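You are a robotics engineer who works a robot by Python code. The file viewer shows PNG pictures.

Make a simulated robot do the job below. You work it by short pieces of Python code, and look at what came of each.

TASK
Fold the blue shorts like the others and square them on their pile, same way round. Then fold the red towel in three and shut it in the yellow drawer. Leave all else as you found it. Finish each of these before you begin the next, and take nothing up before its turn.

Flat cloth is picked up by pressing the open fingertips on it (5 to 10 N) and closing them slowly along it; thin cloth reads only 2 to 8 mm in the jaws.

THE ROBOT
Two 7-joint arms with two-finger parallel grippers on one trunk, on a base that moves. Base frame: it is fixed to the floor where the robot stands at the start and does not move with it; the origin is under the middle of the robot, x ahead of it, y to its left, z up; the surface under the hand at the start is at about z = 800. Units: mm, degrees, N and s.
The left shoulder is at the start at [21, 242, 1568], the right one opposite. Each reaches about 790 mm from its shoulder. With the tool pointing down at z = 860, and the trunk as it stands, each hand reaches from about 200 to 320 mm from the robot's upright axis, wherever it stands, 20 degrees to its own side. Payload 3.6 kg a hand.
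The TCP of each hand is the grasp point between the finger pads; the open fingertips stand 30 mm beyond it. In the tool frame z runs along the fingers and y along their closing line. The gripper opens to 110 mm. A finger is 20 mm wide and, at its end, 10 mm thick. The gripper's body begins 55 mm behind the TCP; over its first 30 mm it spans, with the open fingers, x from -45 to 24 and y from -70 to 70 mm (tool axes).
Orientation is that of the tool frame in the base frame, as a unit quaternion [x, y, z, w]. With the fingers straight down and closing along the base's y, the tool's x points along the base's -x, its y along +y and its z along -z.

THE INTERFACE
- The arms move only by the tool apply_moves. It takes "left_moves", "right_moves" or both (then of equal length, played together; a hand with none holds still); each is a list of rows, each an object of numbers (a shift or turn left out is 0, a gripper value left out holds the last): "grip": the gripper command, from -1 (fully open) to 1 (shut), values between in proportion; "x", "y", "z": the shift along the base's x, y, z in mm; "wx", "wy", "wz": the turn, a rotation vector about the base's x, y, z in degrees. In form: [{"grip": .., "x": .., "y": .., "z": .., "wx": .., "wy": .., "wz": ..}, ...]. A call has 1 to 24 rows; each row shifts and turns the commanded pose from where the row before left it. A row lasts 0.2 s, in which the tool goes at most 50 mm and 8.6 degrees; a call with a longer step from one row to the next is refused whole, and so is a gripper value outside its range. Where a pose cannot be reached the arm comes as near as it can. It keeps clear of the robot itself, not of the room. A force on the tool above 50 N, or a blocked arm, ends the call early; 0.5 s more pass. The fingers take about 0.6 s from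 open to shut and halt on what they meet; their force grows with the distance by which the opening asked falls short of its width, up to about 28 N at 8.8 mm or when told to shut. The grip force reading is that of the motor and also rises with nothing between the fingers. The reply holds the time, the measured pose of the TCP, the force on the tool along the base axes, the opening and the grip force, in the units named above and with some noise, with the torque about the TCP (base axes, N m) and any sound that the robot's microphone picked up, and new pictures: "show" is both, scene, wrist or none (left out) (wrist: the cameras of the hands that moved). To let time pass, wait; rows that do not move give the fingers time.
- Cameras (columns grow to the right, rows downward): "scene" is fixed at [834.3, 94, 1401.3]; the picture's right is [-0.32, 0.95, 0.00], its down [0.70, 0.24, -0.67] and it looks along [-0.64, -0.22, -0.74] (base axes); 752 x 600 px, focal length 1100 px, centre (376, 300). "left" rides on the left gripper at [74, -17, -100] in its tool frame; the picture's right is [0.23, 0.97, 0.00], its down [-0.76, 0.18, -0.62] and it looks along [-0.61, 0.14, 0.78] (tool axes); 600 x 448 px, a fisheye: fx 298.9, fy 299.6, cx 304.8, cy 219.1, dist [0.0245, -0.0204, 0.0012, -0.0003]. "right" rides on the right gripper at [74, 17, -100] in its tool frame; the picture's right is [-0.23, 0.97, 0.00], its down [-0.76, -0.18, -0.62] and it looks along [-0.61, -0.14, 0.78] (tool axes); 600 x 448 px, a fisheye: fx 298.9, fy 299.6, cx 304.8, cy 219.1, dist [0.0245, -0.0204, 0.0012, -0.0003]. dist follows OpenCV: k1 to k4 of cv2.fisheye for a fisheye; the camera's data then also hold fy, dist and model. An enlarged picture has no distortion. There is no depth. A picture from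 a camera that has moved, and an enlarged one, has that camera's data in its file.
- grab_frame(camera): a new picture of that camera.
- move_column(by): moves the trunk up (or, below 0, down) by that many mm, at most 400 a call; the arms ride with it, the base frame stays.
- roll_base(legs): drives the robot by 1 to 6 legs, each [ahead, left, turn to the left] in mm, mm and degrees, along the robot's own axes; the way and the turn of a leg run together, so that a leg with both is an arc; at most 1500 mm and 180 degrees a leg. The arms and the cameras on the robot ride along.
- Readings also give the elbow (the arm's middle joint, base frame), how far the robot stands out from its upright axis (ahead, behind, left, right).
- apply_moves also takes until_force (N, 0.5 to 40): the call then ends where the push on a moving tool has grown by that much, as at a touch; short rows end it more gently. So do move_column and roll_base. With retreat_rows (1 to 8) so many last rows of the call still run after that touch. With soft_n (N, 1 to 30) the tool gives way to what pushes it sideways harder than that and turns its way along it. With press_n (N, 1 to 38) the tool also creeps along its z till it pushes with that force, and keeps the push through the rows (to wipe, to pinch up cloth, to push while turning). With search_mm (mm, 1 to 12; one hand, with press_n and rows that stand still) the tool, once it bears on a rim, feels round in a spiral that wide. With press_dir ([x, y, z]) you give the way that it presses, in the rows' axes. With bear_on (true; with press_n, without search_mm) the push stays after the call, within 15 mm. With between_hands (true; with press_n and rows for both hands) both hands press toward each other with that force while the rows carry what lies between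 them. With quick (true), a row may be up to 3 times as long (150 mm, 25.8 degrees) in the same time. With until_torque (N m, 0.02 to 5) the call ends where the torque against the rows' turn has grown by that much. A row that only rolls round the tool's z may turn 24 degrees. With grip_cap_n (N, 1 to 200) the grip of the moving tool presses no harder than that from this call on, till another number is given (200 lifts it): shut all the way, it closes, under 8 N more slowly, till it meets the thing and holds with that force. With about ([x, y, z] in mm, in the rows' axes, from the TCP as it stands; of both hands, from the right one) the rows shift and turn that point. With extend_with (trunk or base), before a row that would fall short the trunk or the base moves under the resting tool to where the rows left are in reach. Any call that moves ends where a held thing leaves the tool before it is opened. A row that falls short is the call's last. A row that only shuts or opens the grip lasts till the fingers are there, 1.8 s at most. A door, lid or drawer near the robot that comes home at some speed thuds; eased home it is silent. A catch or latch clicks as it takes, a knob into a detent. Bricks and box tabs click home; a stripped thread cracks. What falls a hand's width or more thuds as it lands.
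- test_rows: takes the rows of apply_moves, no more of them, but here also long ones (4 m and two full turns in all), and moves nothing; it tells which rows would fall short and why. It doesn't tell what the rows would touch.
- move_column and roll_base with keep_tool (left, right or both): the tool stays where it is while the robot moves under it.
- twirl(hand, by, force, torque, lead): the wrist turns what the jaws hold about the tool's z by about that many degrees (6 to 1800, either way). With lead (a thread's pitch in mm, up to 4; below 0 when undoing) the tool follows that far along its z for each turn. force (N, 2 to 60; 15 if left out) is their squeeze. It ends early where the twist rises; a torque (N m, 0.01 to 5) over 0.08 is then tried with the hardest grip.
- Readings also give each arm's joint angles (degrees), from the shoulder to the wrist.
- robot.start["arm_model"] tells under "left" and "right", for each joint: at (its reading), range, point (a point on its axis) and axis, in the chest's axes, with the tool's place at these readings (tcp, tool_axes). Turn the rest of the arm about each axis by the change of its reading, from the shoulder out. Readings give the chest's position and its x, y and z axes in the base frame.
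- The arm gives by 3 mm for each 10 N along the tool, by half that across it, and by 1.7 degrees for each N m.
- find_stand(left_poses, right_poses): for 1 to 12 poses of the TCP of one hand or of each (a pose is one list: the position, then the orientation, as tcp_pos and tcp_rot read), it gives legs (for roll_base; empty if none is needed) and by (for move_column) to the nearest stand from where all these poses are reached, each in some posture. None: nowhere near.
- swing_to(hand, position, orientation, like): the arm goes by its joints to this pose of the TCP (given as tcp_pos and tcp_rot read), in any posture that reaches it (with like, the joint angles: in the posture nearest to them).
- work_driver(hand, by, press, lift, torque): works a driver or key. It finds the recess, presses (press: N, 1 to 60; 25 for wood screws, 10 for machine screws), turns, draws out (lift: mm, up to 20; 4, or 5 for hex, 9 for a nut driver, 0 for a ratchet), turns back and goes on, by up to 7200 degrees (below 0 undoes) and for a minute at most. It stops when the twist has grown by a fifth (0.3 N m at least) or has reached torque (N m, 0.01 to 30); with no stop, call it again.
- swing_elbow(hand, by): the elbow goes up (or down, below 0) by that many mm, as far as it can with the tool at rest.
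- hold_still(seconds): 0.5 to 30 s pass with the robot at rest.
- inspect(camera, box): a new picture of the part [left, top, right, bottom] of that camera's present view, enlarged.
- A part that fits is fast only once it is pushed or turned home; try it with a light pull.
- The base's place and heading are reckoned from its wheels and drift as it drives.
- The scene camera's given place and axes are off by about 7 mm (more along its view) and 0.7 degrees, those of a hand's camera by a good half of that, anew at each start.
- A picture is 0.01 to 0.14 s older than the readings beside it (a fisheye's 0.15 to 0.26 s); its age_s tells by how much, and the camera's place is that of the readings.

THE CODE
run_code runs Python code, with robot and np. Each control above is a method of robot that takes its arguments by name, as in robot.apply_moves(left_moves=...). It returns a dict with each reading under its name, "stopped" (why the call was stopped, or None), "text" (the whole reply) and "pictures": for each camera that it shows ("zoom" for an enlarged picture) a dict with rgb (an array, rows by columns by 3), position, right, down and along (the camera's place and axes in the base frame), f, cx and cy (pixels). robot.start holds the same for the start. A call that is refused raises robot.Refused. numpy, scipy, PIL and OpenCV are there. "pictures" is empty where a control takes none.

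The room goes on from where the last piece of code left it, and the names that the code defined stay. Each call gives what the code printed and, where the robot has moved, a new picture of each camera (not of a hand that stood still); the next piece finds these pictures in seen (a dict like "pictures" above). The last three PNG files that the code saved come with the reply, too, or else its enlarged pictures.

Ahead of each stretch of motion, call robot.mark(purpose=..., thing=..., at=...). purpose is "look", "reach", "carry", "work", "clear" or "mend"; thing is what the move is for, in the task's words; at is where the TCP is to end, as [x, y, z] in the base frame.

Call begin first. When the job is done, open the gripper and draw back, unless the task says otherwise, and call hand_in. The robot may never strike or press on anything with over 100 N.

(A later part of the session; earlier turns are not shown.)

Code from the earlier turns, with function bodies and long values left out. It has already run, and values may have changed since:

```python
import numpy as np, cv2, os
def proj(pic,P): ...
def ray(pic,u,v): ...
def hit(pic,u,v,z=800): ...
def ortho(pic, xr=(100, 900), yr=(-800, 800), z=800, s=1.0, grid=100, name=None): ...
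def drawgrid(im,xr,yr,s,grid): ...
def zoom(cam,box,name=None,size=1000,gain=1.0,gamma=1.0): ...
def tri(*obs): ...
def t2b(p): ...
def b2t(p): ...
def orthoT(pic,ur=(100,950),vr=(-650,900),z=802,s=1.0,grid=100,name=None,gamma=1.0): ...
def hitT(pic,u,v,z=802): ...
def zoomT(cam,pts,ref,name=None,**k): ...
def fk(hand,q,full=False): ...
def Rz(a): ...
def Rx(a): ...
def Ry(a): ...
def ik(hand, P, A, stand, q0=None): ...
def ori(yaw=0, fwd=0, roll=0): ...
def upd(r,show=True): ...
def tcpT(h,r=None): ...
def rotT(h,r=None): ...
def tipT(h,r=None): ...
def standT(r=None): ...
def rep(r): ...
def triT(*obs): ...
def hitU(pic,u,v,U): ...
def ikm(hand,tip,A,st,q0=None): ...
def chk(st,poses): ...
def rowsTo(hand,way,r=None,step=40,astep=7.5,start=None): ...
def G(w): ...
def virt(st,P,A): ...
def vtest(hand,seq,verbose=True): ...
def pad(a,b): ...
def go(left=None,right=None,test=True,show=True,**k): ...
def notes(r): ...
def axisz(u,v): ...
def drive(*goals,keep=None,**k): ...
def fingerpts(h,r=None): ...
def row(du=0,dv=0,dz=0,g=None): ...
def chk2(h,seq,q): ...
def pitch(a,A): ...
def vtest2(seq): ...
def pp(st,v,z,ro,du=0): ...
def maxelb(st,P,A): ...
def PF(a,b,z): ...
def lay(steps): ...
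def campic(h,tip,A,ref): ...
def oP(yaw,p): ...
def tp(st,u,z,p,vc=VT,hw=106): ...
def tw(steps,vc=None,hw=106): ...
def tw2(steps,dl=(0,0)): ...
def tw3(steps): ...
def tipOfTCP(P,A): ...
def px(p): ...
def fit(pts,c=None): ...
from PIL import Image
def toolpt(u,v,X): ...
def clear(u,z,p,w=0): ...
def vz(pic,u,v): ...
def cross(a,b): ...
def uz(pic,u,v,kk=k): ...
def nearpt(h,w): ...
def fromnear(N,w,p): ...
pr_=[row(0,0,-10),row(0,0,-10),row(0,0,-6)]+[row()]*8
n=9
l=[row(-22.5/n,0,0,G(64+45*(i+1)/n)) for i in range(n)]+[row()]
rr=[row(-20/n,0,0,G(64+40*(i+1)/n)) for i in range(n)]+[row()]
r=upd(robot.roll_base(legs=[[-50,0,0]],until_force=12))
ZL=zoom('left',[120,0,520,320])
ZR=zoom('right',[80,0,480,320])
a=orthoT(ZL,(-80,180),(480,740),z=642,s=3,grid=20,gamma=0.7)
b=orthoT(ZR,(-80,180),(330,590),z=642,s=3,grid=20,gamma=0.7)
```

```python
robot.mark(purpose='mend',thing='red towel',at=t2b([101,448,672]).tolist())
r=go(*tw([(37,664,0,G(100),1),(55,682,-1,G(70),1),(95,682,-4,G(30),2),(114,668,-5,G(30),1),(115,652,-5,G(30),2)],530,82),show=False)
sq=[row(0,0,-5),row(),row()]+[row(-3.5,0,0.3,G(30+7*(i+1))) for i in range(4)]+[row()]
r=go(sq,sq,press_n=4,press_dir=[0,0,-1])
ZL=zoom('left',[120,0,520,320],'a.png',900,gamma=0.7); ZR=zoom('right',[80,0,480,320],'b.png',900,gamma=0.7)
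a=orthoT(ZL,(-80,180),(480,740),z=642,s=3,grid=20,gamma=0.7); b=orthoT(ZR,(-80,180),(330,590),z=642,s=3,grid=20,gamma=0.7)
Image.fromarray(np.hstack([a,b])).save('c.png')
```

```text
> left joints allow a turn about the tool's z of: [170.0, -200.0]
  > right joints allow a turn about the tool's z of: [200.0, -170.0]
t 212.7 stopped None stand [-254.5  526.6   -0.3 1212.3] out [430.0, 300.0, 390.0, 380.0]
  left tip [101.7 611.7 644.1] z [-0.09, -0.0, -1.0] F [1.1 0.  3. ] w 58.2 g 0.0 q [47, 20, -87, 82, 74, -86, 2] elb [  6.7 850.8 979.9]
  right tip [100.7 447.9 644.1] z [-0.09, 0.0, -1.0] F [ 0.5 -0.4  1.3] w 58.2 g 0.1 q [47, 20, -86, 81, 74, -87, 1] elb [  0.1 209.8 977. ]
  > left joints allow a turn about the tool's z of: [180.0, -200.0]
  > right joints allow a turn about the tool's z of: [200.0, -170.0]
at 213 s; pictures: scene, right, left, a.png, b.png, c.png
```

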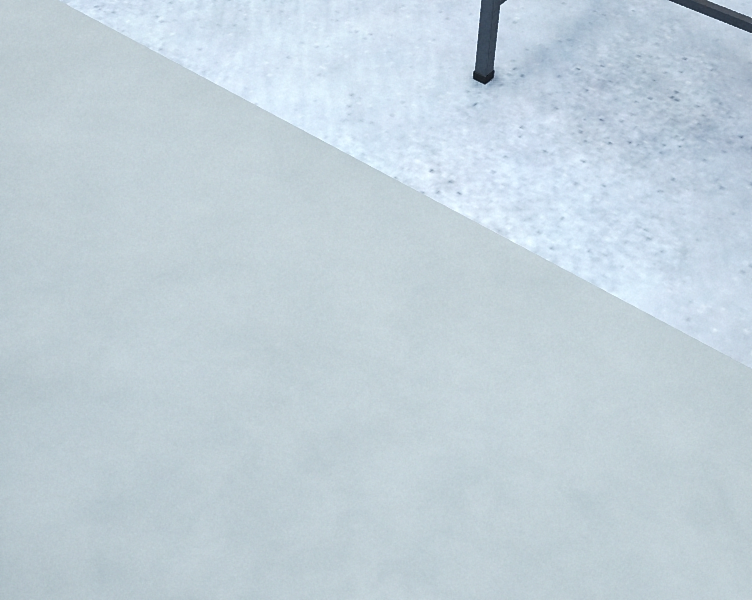

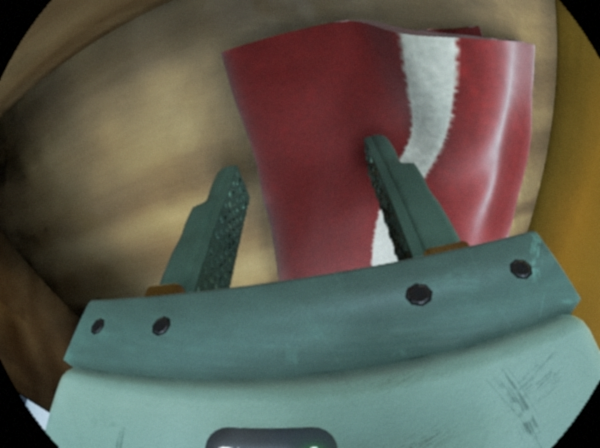

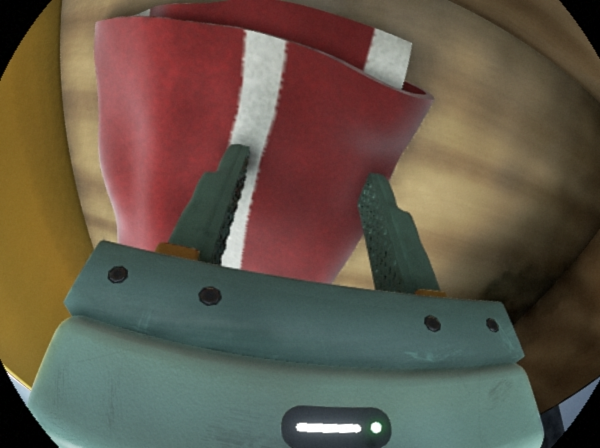

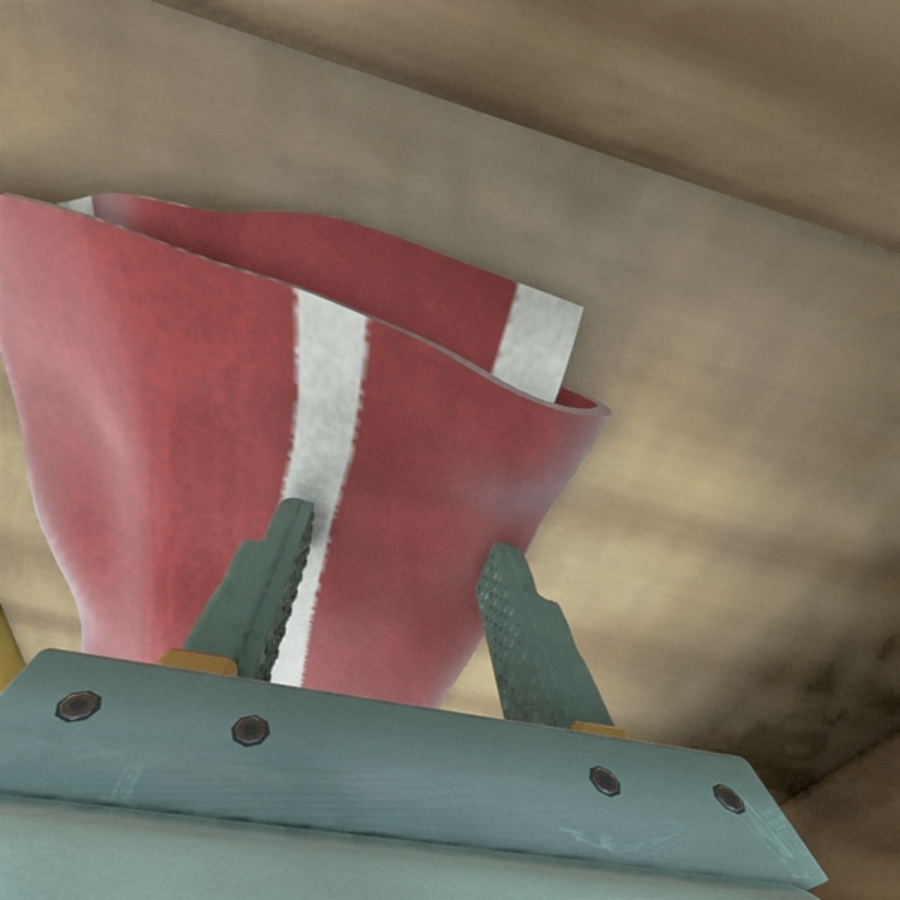

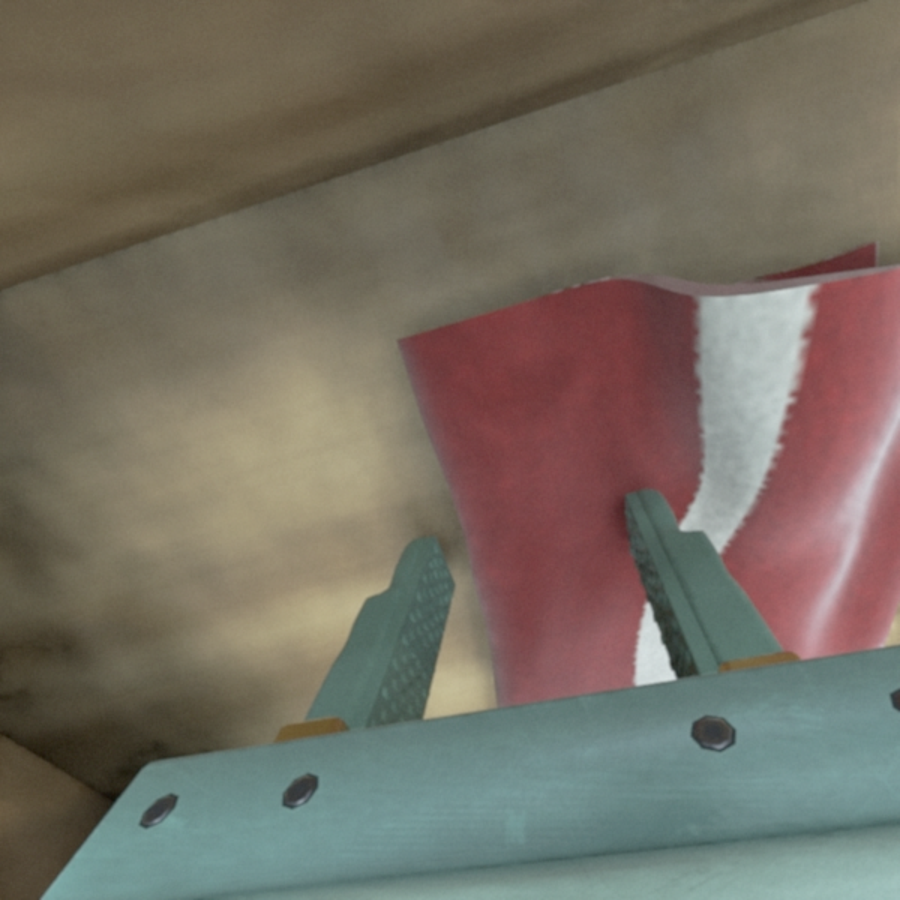

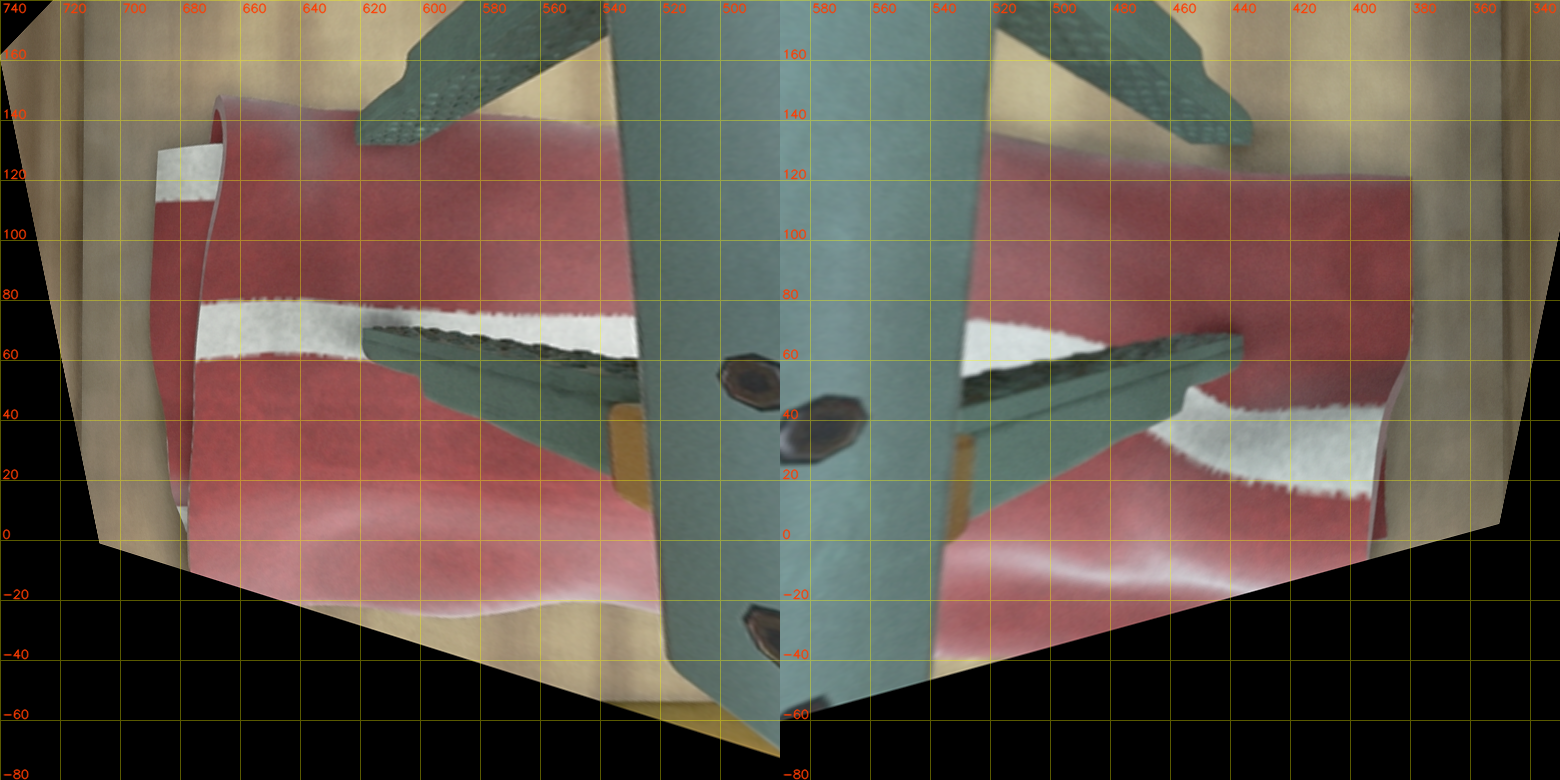

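```python
robot.mark(purpose='mend',thing='red towel',at=t2b([20,448,790]).tolist())
P=tipT('left')
l=rowsTo('left',[(P+[0,0,-2.5],oP(-90,-1.5),None,2)])+[row()]*3
rr=[row(0,0,-1.5)]+[row()]*4
r=go(l,rr,press_n=9,press_dir=[0,0,-1])
cl=[row(g=G(w)) for w in np.linspace(58,0,11)[1:]]+[row(g=1)]*2
r=go(cl,cl,press_n=9,press_dir=[0,0,-1])
ZL=zoom('left',[120,0,500,320],'a.png',900,gamma=0.7); ZR=zoom('right',[140,0,520,320],'b.png',900,gamma=0.7)
```

```text
t 214.0 stopped None stand [-254.5  526.5   -0.3 1212.3] out [440.0, 300.0, 390.0, 380.0]
  left tip [101.6 611.9 641.8] z [-0.03, -0.0, -1.0] F [ 1.2 -1.1  7.8] w 58.0 g 0.0 q [46, 21, -88, 84, 69, -84, 4] elb [  1.8 855.5 977. ]
  right tip [100.7 448.1 640.1] z [-0.1, 0.0, -1.0] F [ 0.2 -0.8  9.2] w 58.2 g 0.0 q [46, 19, -86, 80, 74, -86, 0] elb [  0.4 212.  976. ]
  > left joints allow a turn about the tool's z of: [180.0, -200.0]
  > right joints allow a turn about the tool's z of: [200.0, -170.0]
t 217.0 stopped None stand [-254.5  526.5   -0.3 1212.3] out [430.0, 300.0, 390.0, 380.0]
  left tip [101.  611.3 642.2] z [-0.03, 0.0, -1.0] F [-1.2  0.2  9.2] w 15.6 g 27.6 q [46, 21, -88, 84, 69, -85, 5] elb [  2.2 854.5 977. ]
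  right tip [101.  449.9 644.1] z [-0.09, 0.0, -1.0] F [1.2 1.5 9. ] w 12.2 g 23.2 q [46, 19, -86, 81, 74, -87, 1] elb [ -0.3 210.8 976.1]
  > left joints allow a turn about the tool's z of: [180.0, -200.0]
  > right joints allow a turn about the tool's z of: [200.0, -170.0]
at 217 s; pictures: scene, right, left, a.png, b.png
```

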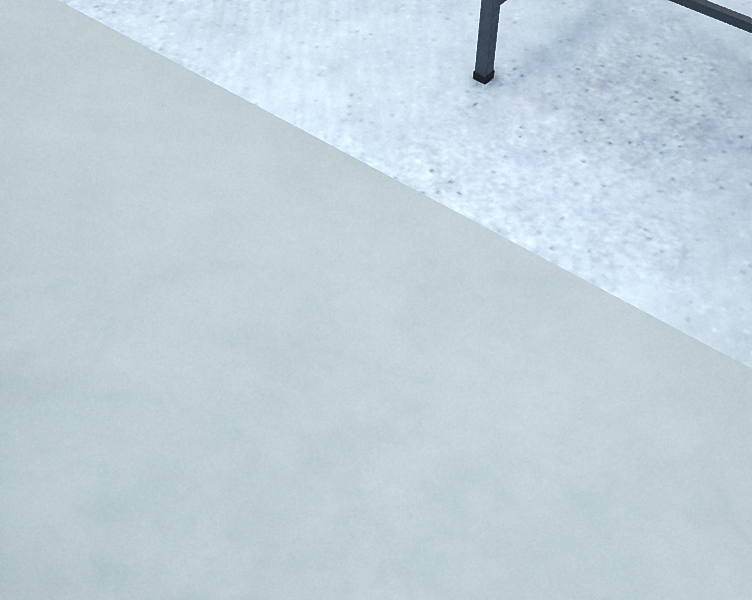

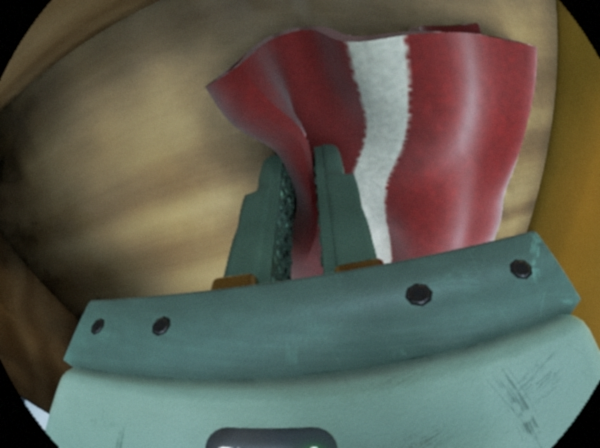

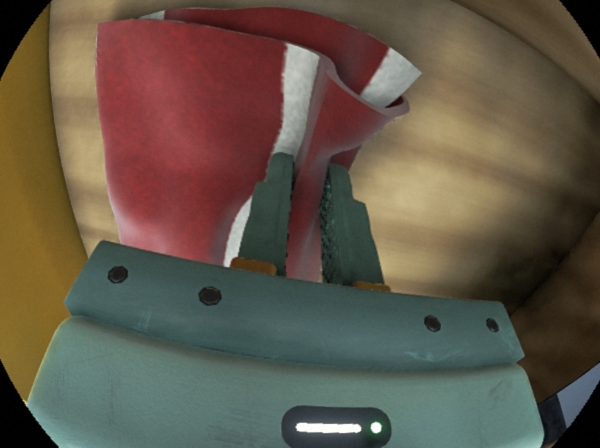

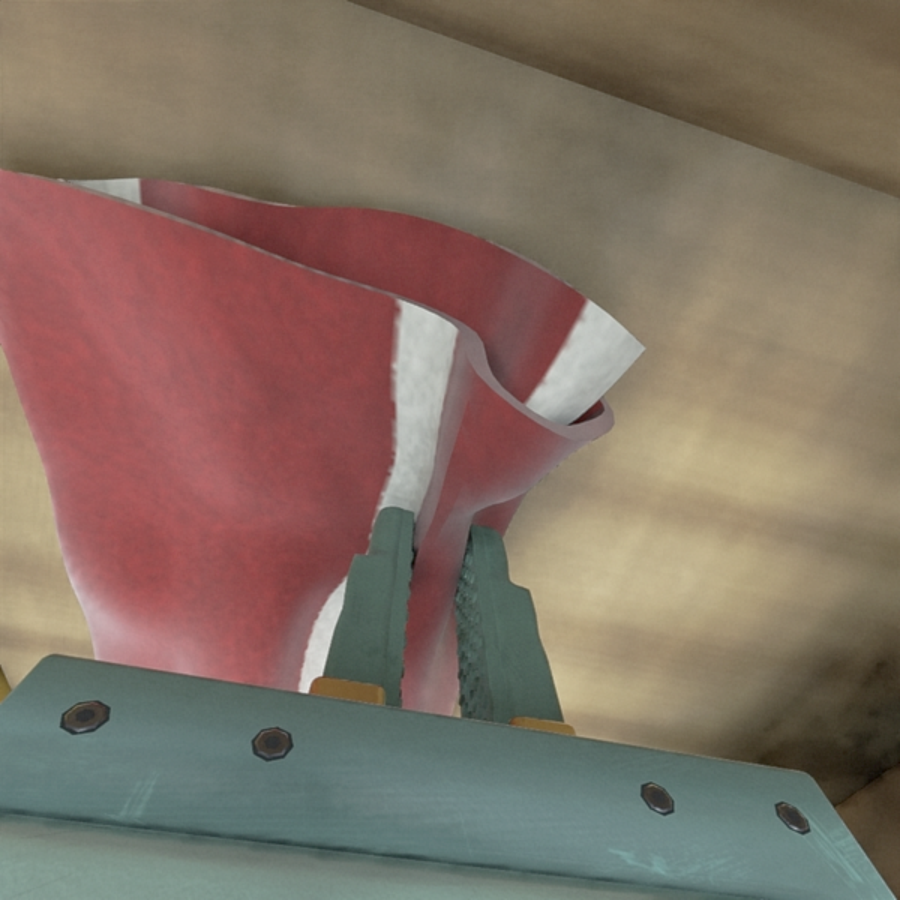

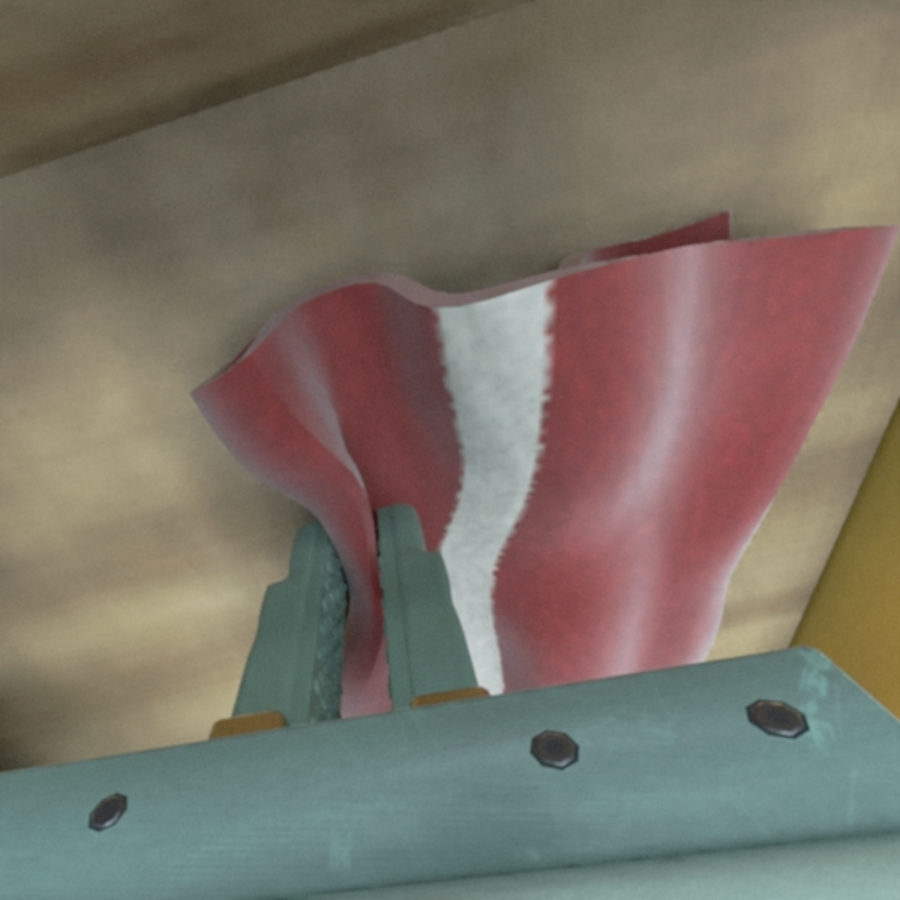

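```python
r=go(*tw([(99,662,-2,None,2),(75,718,0,None,3),(30,775,0,None,3)],530.5,80.5))
ZL=zoom('left',[150,0,470,280],'a.png',1000,gamma=0.7); ZR=zoom('right',[150,0,470,280],'b.png',1000,gamma=0.7)
```

```text
t 219.6 stopped None stand [-254.5  526.5   -0.3 1212.2] out [350.0, 300.0, 430.0, 420.0]
  left tip [ 30.9 611.4 771.8] z [0.0, 0.0, -1.0] F [-0.1  0.2  0.1] w 15.0 g 26.3 q [53, 30, -90, 121, 81, -110, 37] elb [  15.2  899.9 1012.1]
  right tip [ 30.1 448.4 773.5] z [-0.0, -0.0, -1.0] F [ 0.1  0.1 -0.1] w 8.5 g 23.1 q [53, 29, -90, 120, 82, -112, 37] elb [  10.2  161.3 1008.8]
  > left joints allow a turn about the tool's z of: [210.0, -140.0]
  > right joints allow a turn about the tool's z of: [140.0, -210.0]
at 221 s; pictures: scene, right, left, a.png, b.png
```

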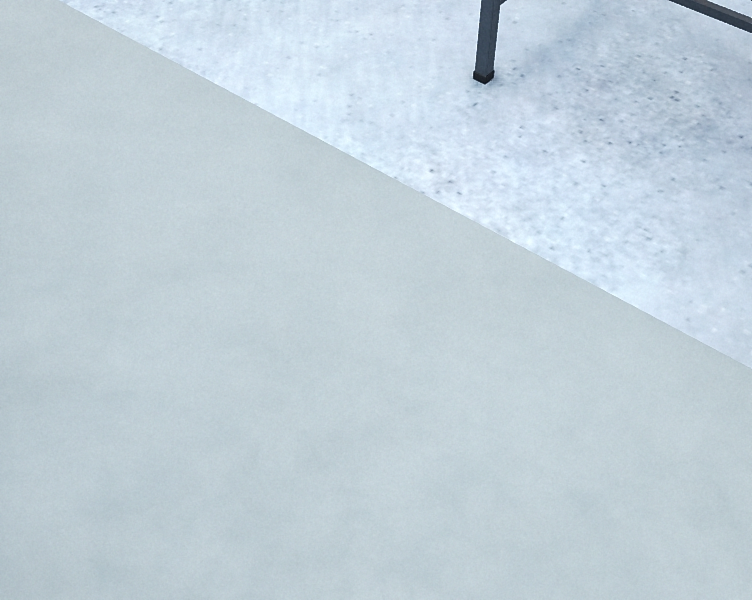

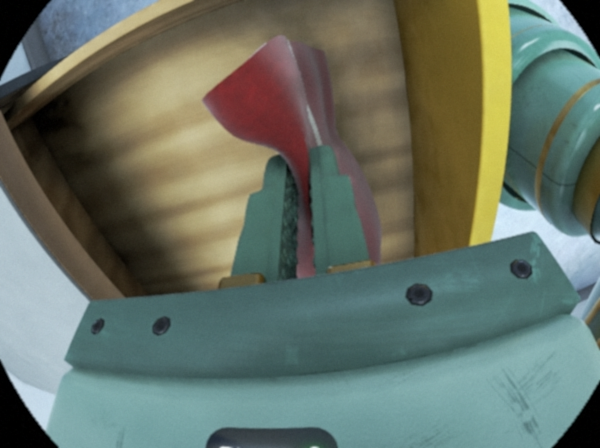

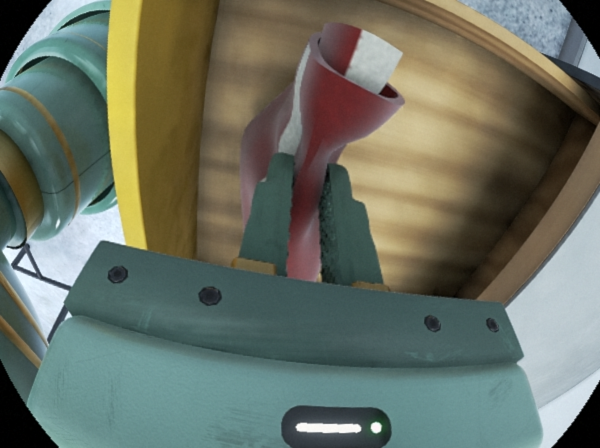

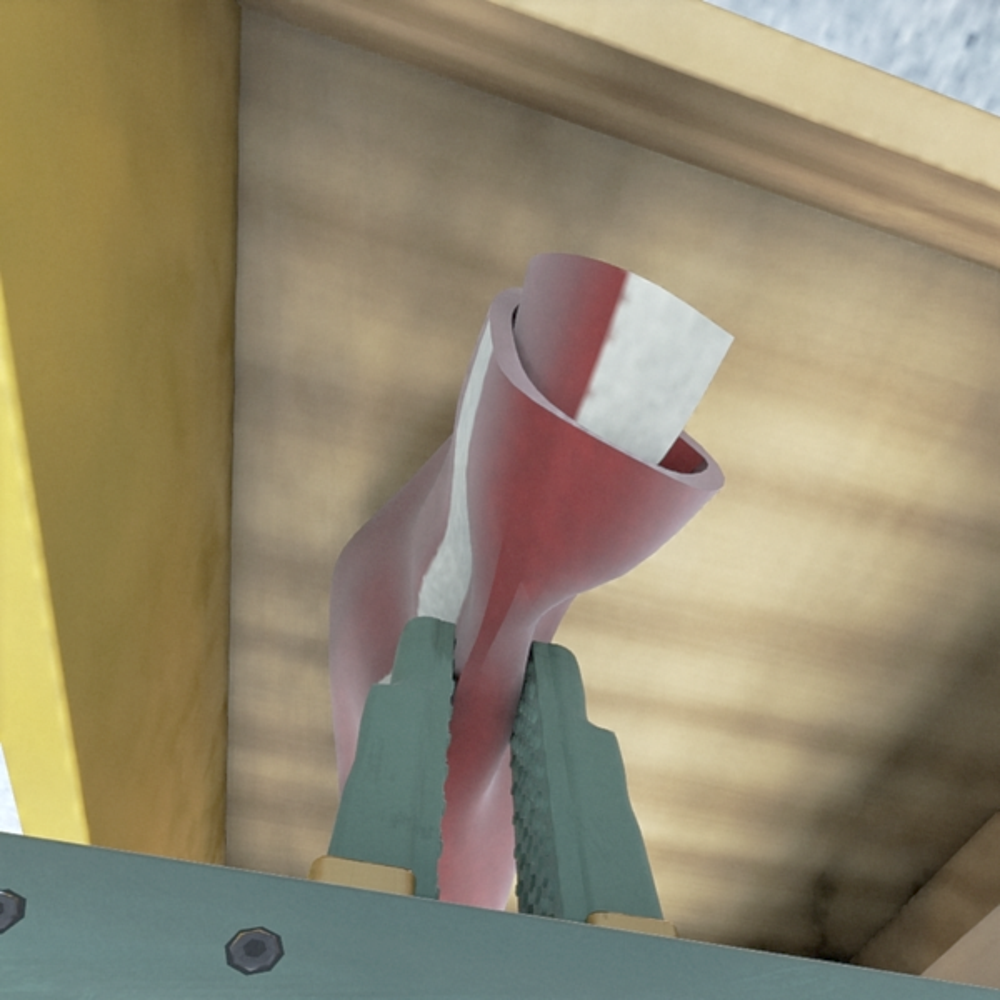

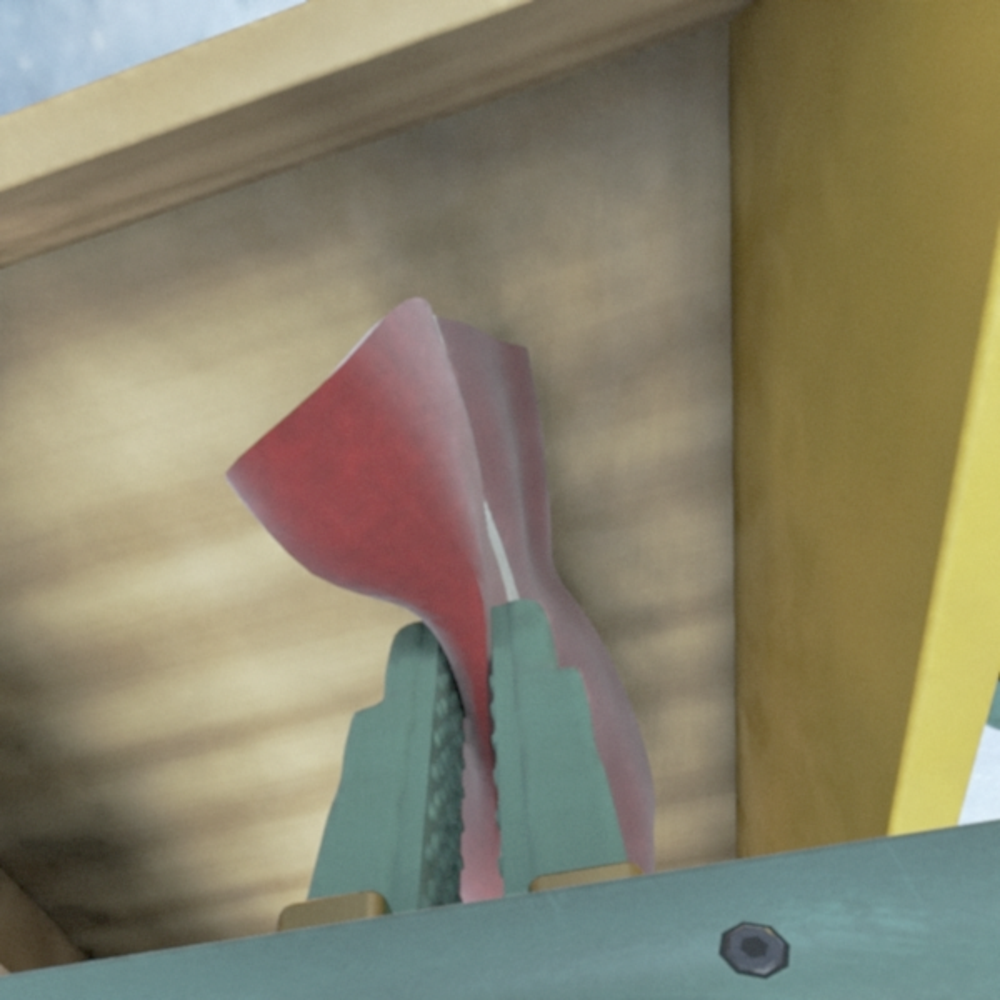

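```python
r=go(*tw([(15,812,0,None,3)],530.5,80.5))
ZL=zoom('left',[180,0,440,280],'a.png',1000,gamma=0.7); ZR=zoom('right',[170,0,430,280],'b.png',1000,gamma=0.7)
```

```text
t 221.6 stopped None stand [-254.5  526.5   -0.3 1212.2] out [360.0, 300.0, 430.0, 420.0]
  left tip [ 14.5 611.4 812.2] z [0.0, 0.0, -1.0] F [0.2 0.2 0. ] w 15.0 g 27.3 q [58, 30, -92, 128, 88, -116, 46] elb [  31.1  900.3 1029. ]
  right tip [ 14.6 449.9 813.7] z [0.01, 0.0, -1.0] F [-0.5  0.2 -0.2] w 8.5 g 23.0 q [57, 29, -91, 128, 89, -117, 46] elb [  25.7  160.6 1026.1]
  > left joints allow a turn about the tool's z of: [210.0, -120.0]
  > right joints allow a turn about the tool's z of: [120.0, -210.0]
at 222 s; pictures: scene, right, left, a.png, b.png
```

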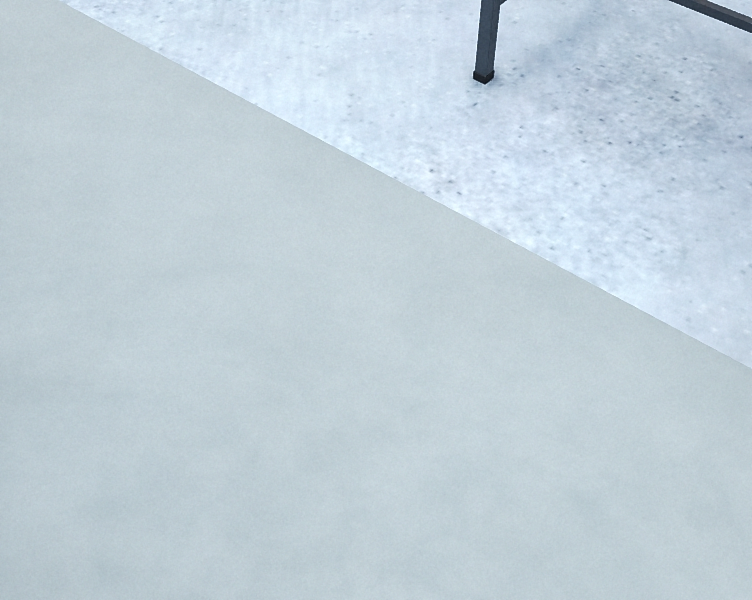

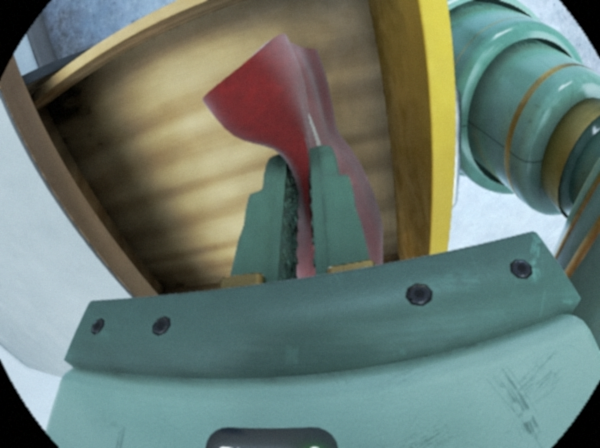

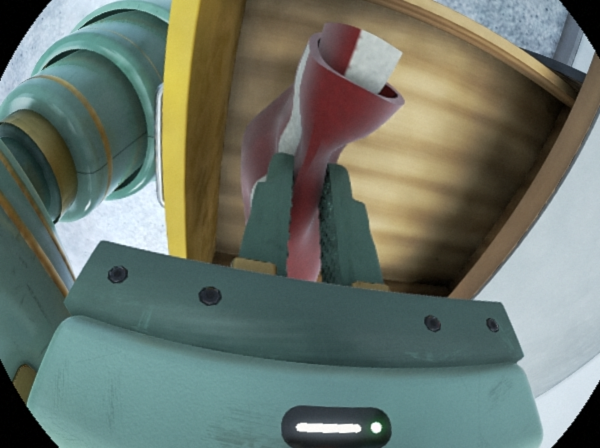

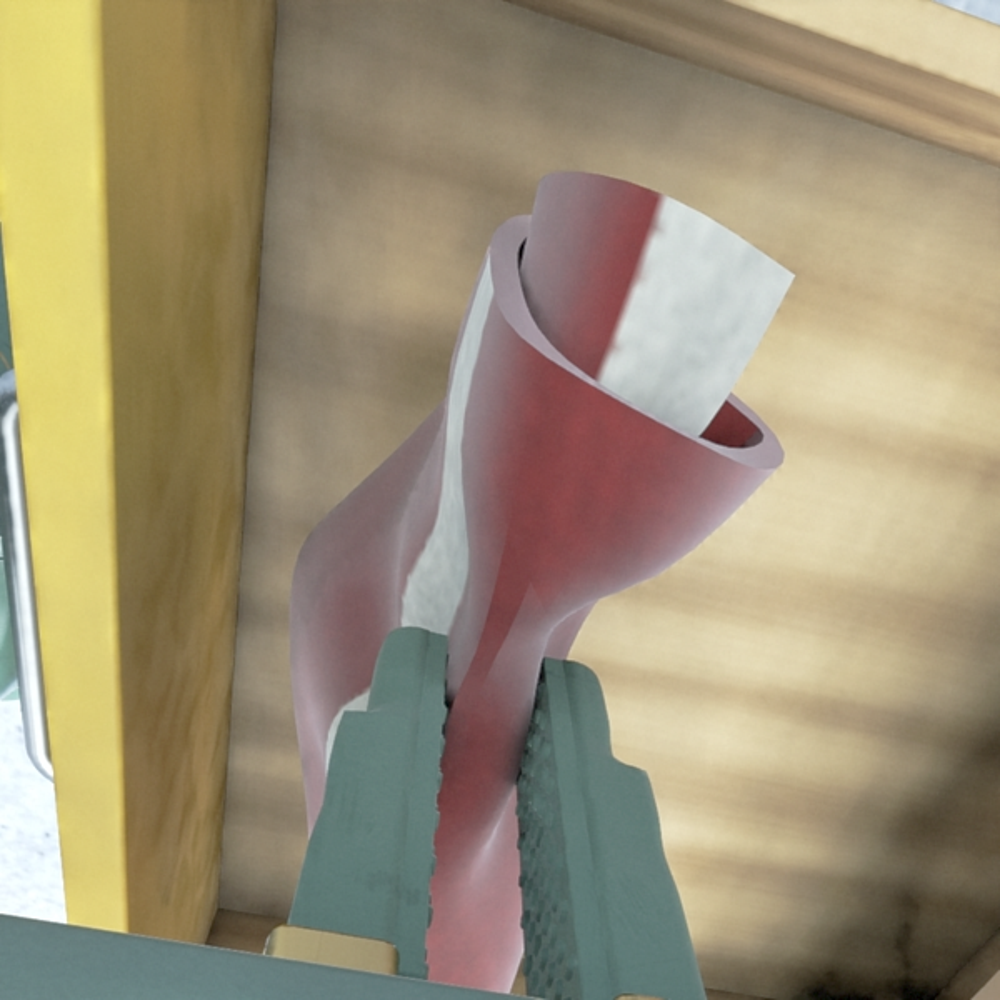

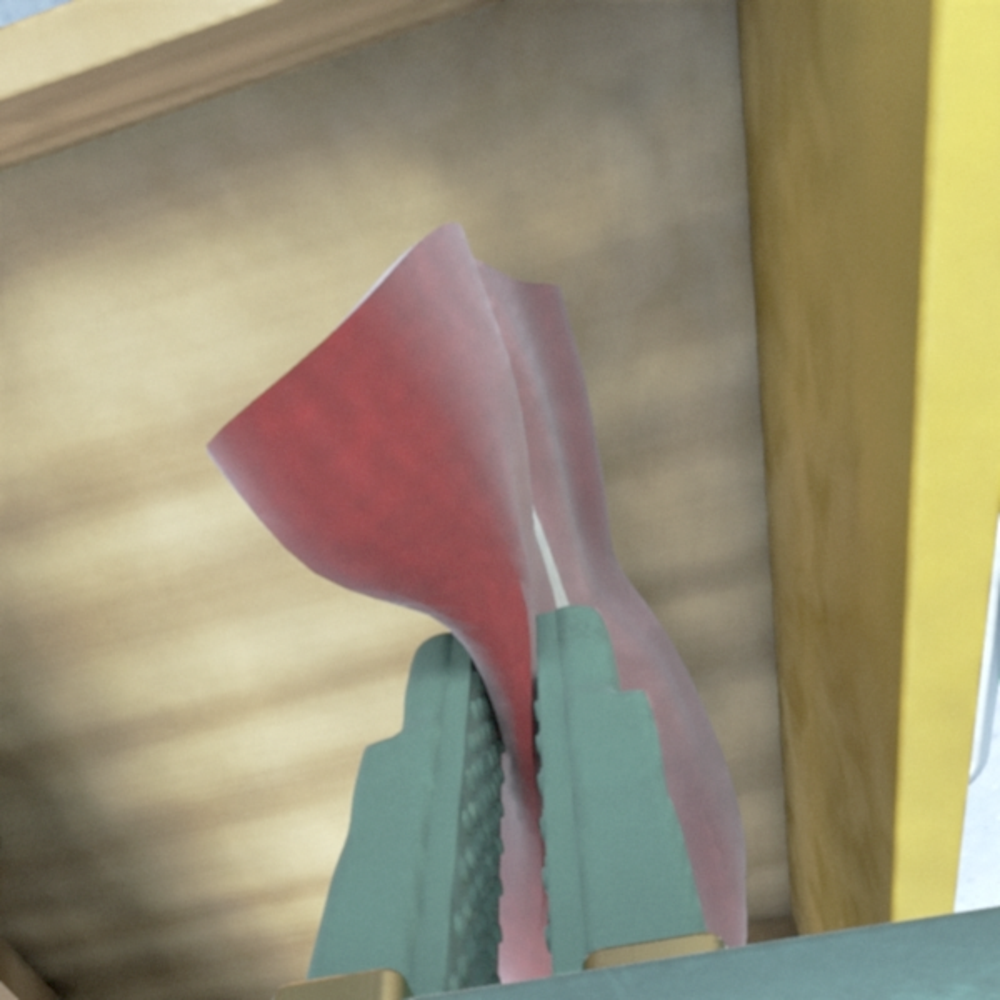

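```python
robot.mark(purpose='carry',thing='red towel',at=t2b([105,450,686]).tolist())
steps=[(0,772,2,None,2),(18,752,7,None,2),(58,728,17,None,3),(95,698,27,None,3),(116,674,33,None,2),(123,662,35,None,2)]
r=go(*tw(steps,530.5,80.5))
ZL=zoom('left',[100,0,480,320],'a.png',900,gamma=0.7); ZR=zoom('right',[140,0,520,320],'b.png',900,gamma=0.7)
a=orthoT(ZL,(-60,200),(480,740),z=642,s=3,grid=20,gamma=0.7); b=orthoT(ZR,(-60,200),(330,590),z=642,s=3,grid=20,gamma=0.7)
Image.fromarray(np.hstack([a,b])).save('c.png')
```

```text
t 226.4 stopped None stand [-254.5  526.5   -0.3 1212.2] out [390.0, 300.0, 410.0, 400.0]
  left tip [122.7 611.1 661.7] z [0.57, 0.0, -0.82] F [-0.3  0.8  2. ] w 14.3 g 24.3 q [44, 24, -102, 97, 22, -87, 38] elb [-16.5 871.2 969.1]
  right tip [123.4 450.1 663.1] z [0.57, 0.0, -0.82] F [-0.3  0.3  0.5] w 8.3 g 22.3 q [44, 23, -102, 96, 22, -86, 37] elb [-20.8 188.1 968. ]
  > left joints allow a turn about the tool's z of: [250.0, -210.0]
  > right joints allow a turn about the tool's z of: [210.0, -240.0]
at 226 s; pictures: scene, right, left, a.png, b.png, c.png
```

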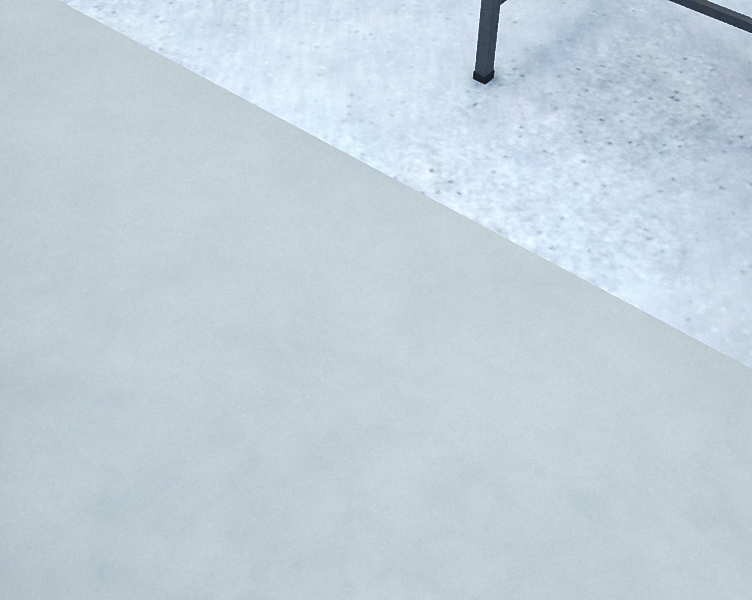

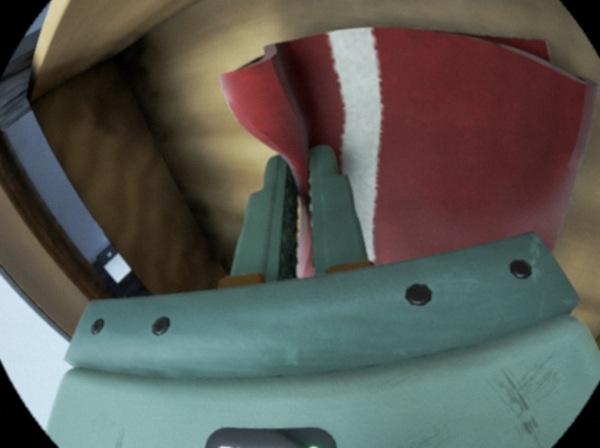

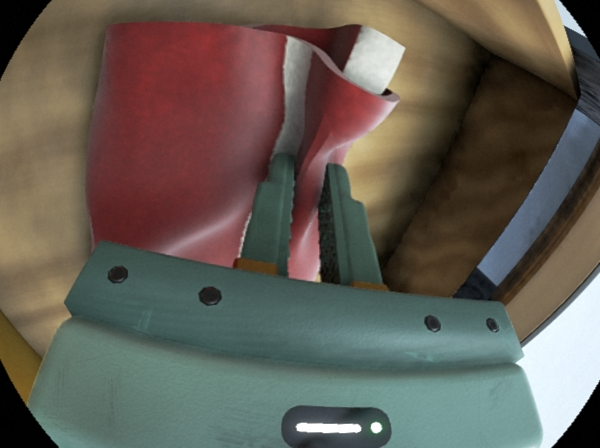

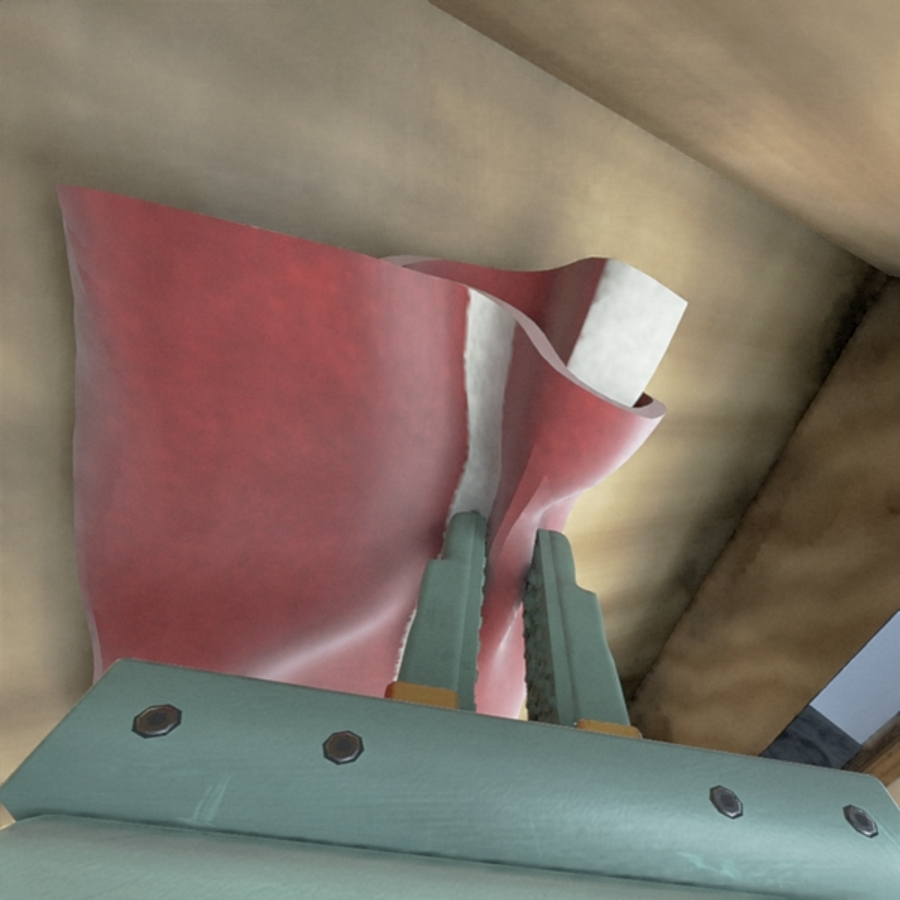

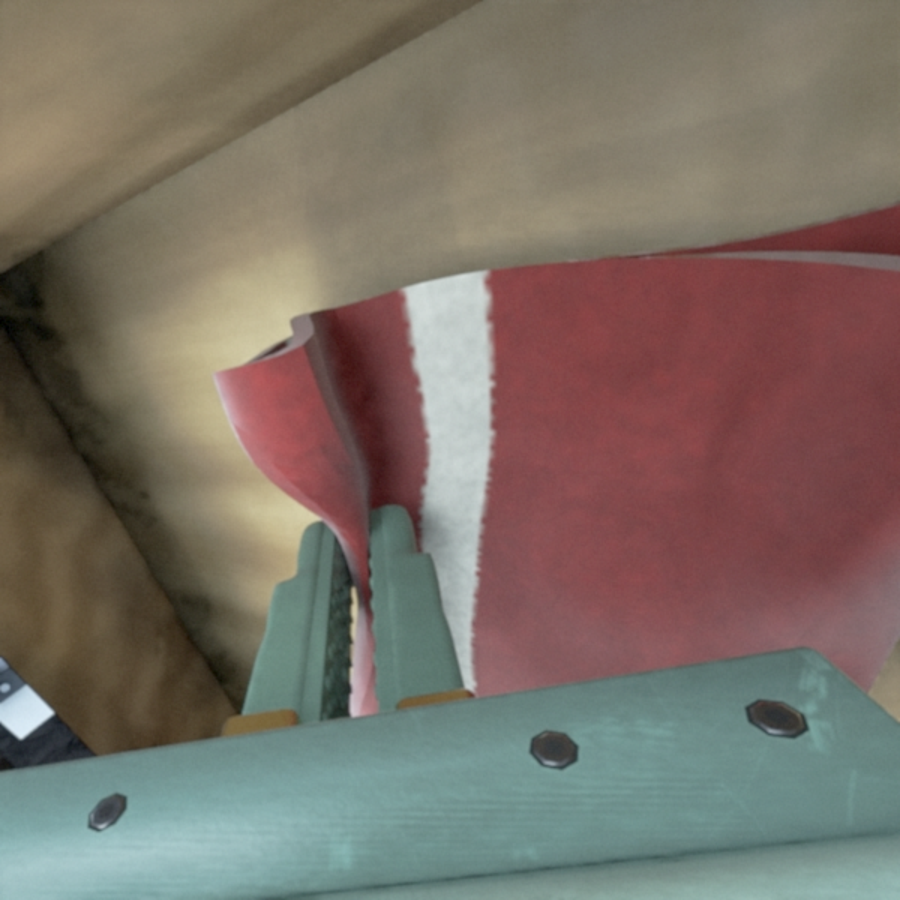

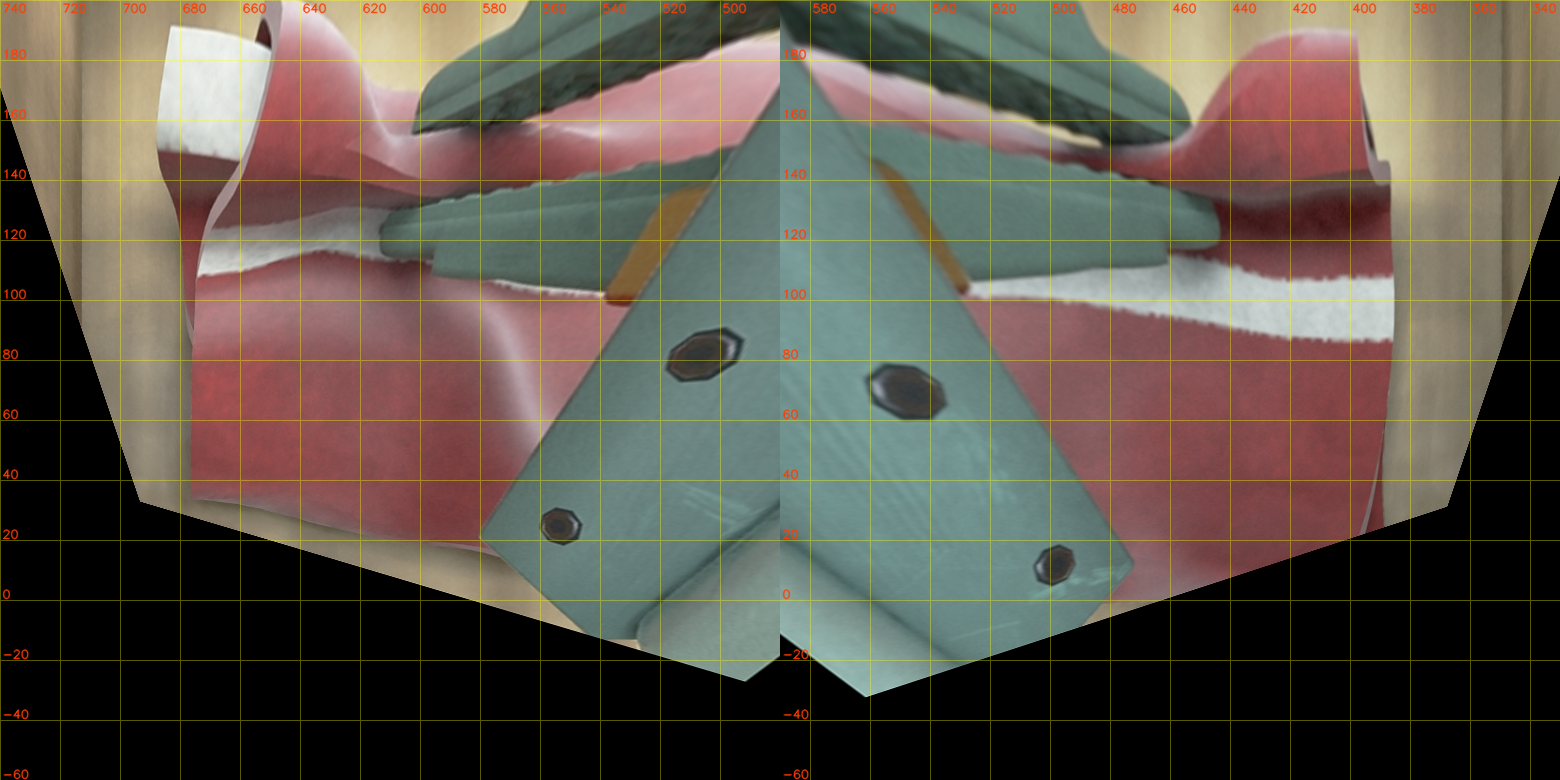

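```python
robot.mark(purpose='clear',thing='red towel',at=t2b([165,450,700]).tolist())
steps=[(126,667,35,None,1),(130,670,35,G(24),1),(135,674,35,G(36),1),(137,674,35,G(36),1),(192,673,35,G(36),5)]
print([clear(*s[:3],w=36) for s in steps])
r=go(*tw(steps,530.5,80.5))
pl=r['pictures'].get('left') or robot.grab_frame(camera='left')['pictures']['left']; pr=r['pictures'].get('right') or robot.grab_frame(camera='right')['pictures']['right']
ZL=zoom('left',[20,0,420,320],'a.png',900,gamma=0.7); ZR=zoom('right',[200,0,600,320],'b.png',900,gamma=0.7)
a=orthoT(pl,(-30,230),(480,740),z=642,s=3,grid=20,gamma=0.7); b=orthoT(pr,(-30,230),(330,590),z=642,s=3,grid=20,gamma=0.7)
Image.fromarray(np.hstack([a,b])).save('c.png')
```

```text
[[65, 60, -22], [60, 56, -17], [54, 52, -10], [52, 50, -8], [5, -1, 36]]
t 228.8 stopped None stand [-254.5  526.5   -0.3 1212.2] out [470.0, 300.0, 400.0, 400.0]
  left tip [192.7 611.  673.3] z [0.58, -0.0, -0.82] F [-0.1  0.7  1. ] w 36.6 g 0.1 q [51, 22, -101, 90, 27, -78, 31] elb [ 13.3 861.9 989.9]
  right tip [192.5 450.5 675.5] z [0.58, 0.0, -0.82] F [ 0.  -0.4 -0.1] w 35.9 g 0.1 q [51, 21, -100, 89, 27, -79, 30] elb [  9.3 199.4 988. ]
  > left joints allow a turn about the tool's z of: [240.0, -210.0]
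  > right joints allow a turn about the tool's z of: [210.0, -240.0]
at 229 s; pictures: scene, right, left, a.png, b.png, c.png
```

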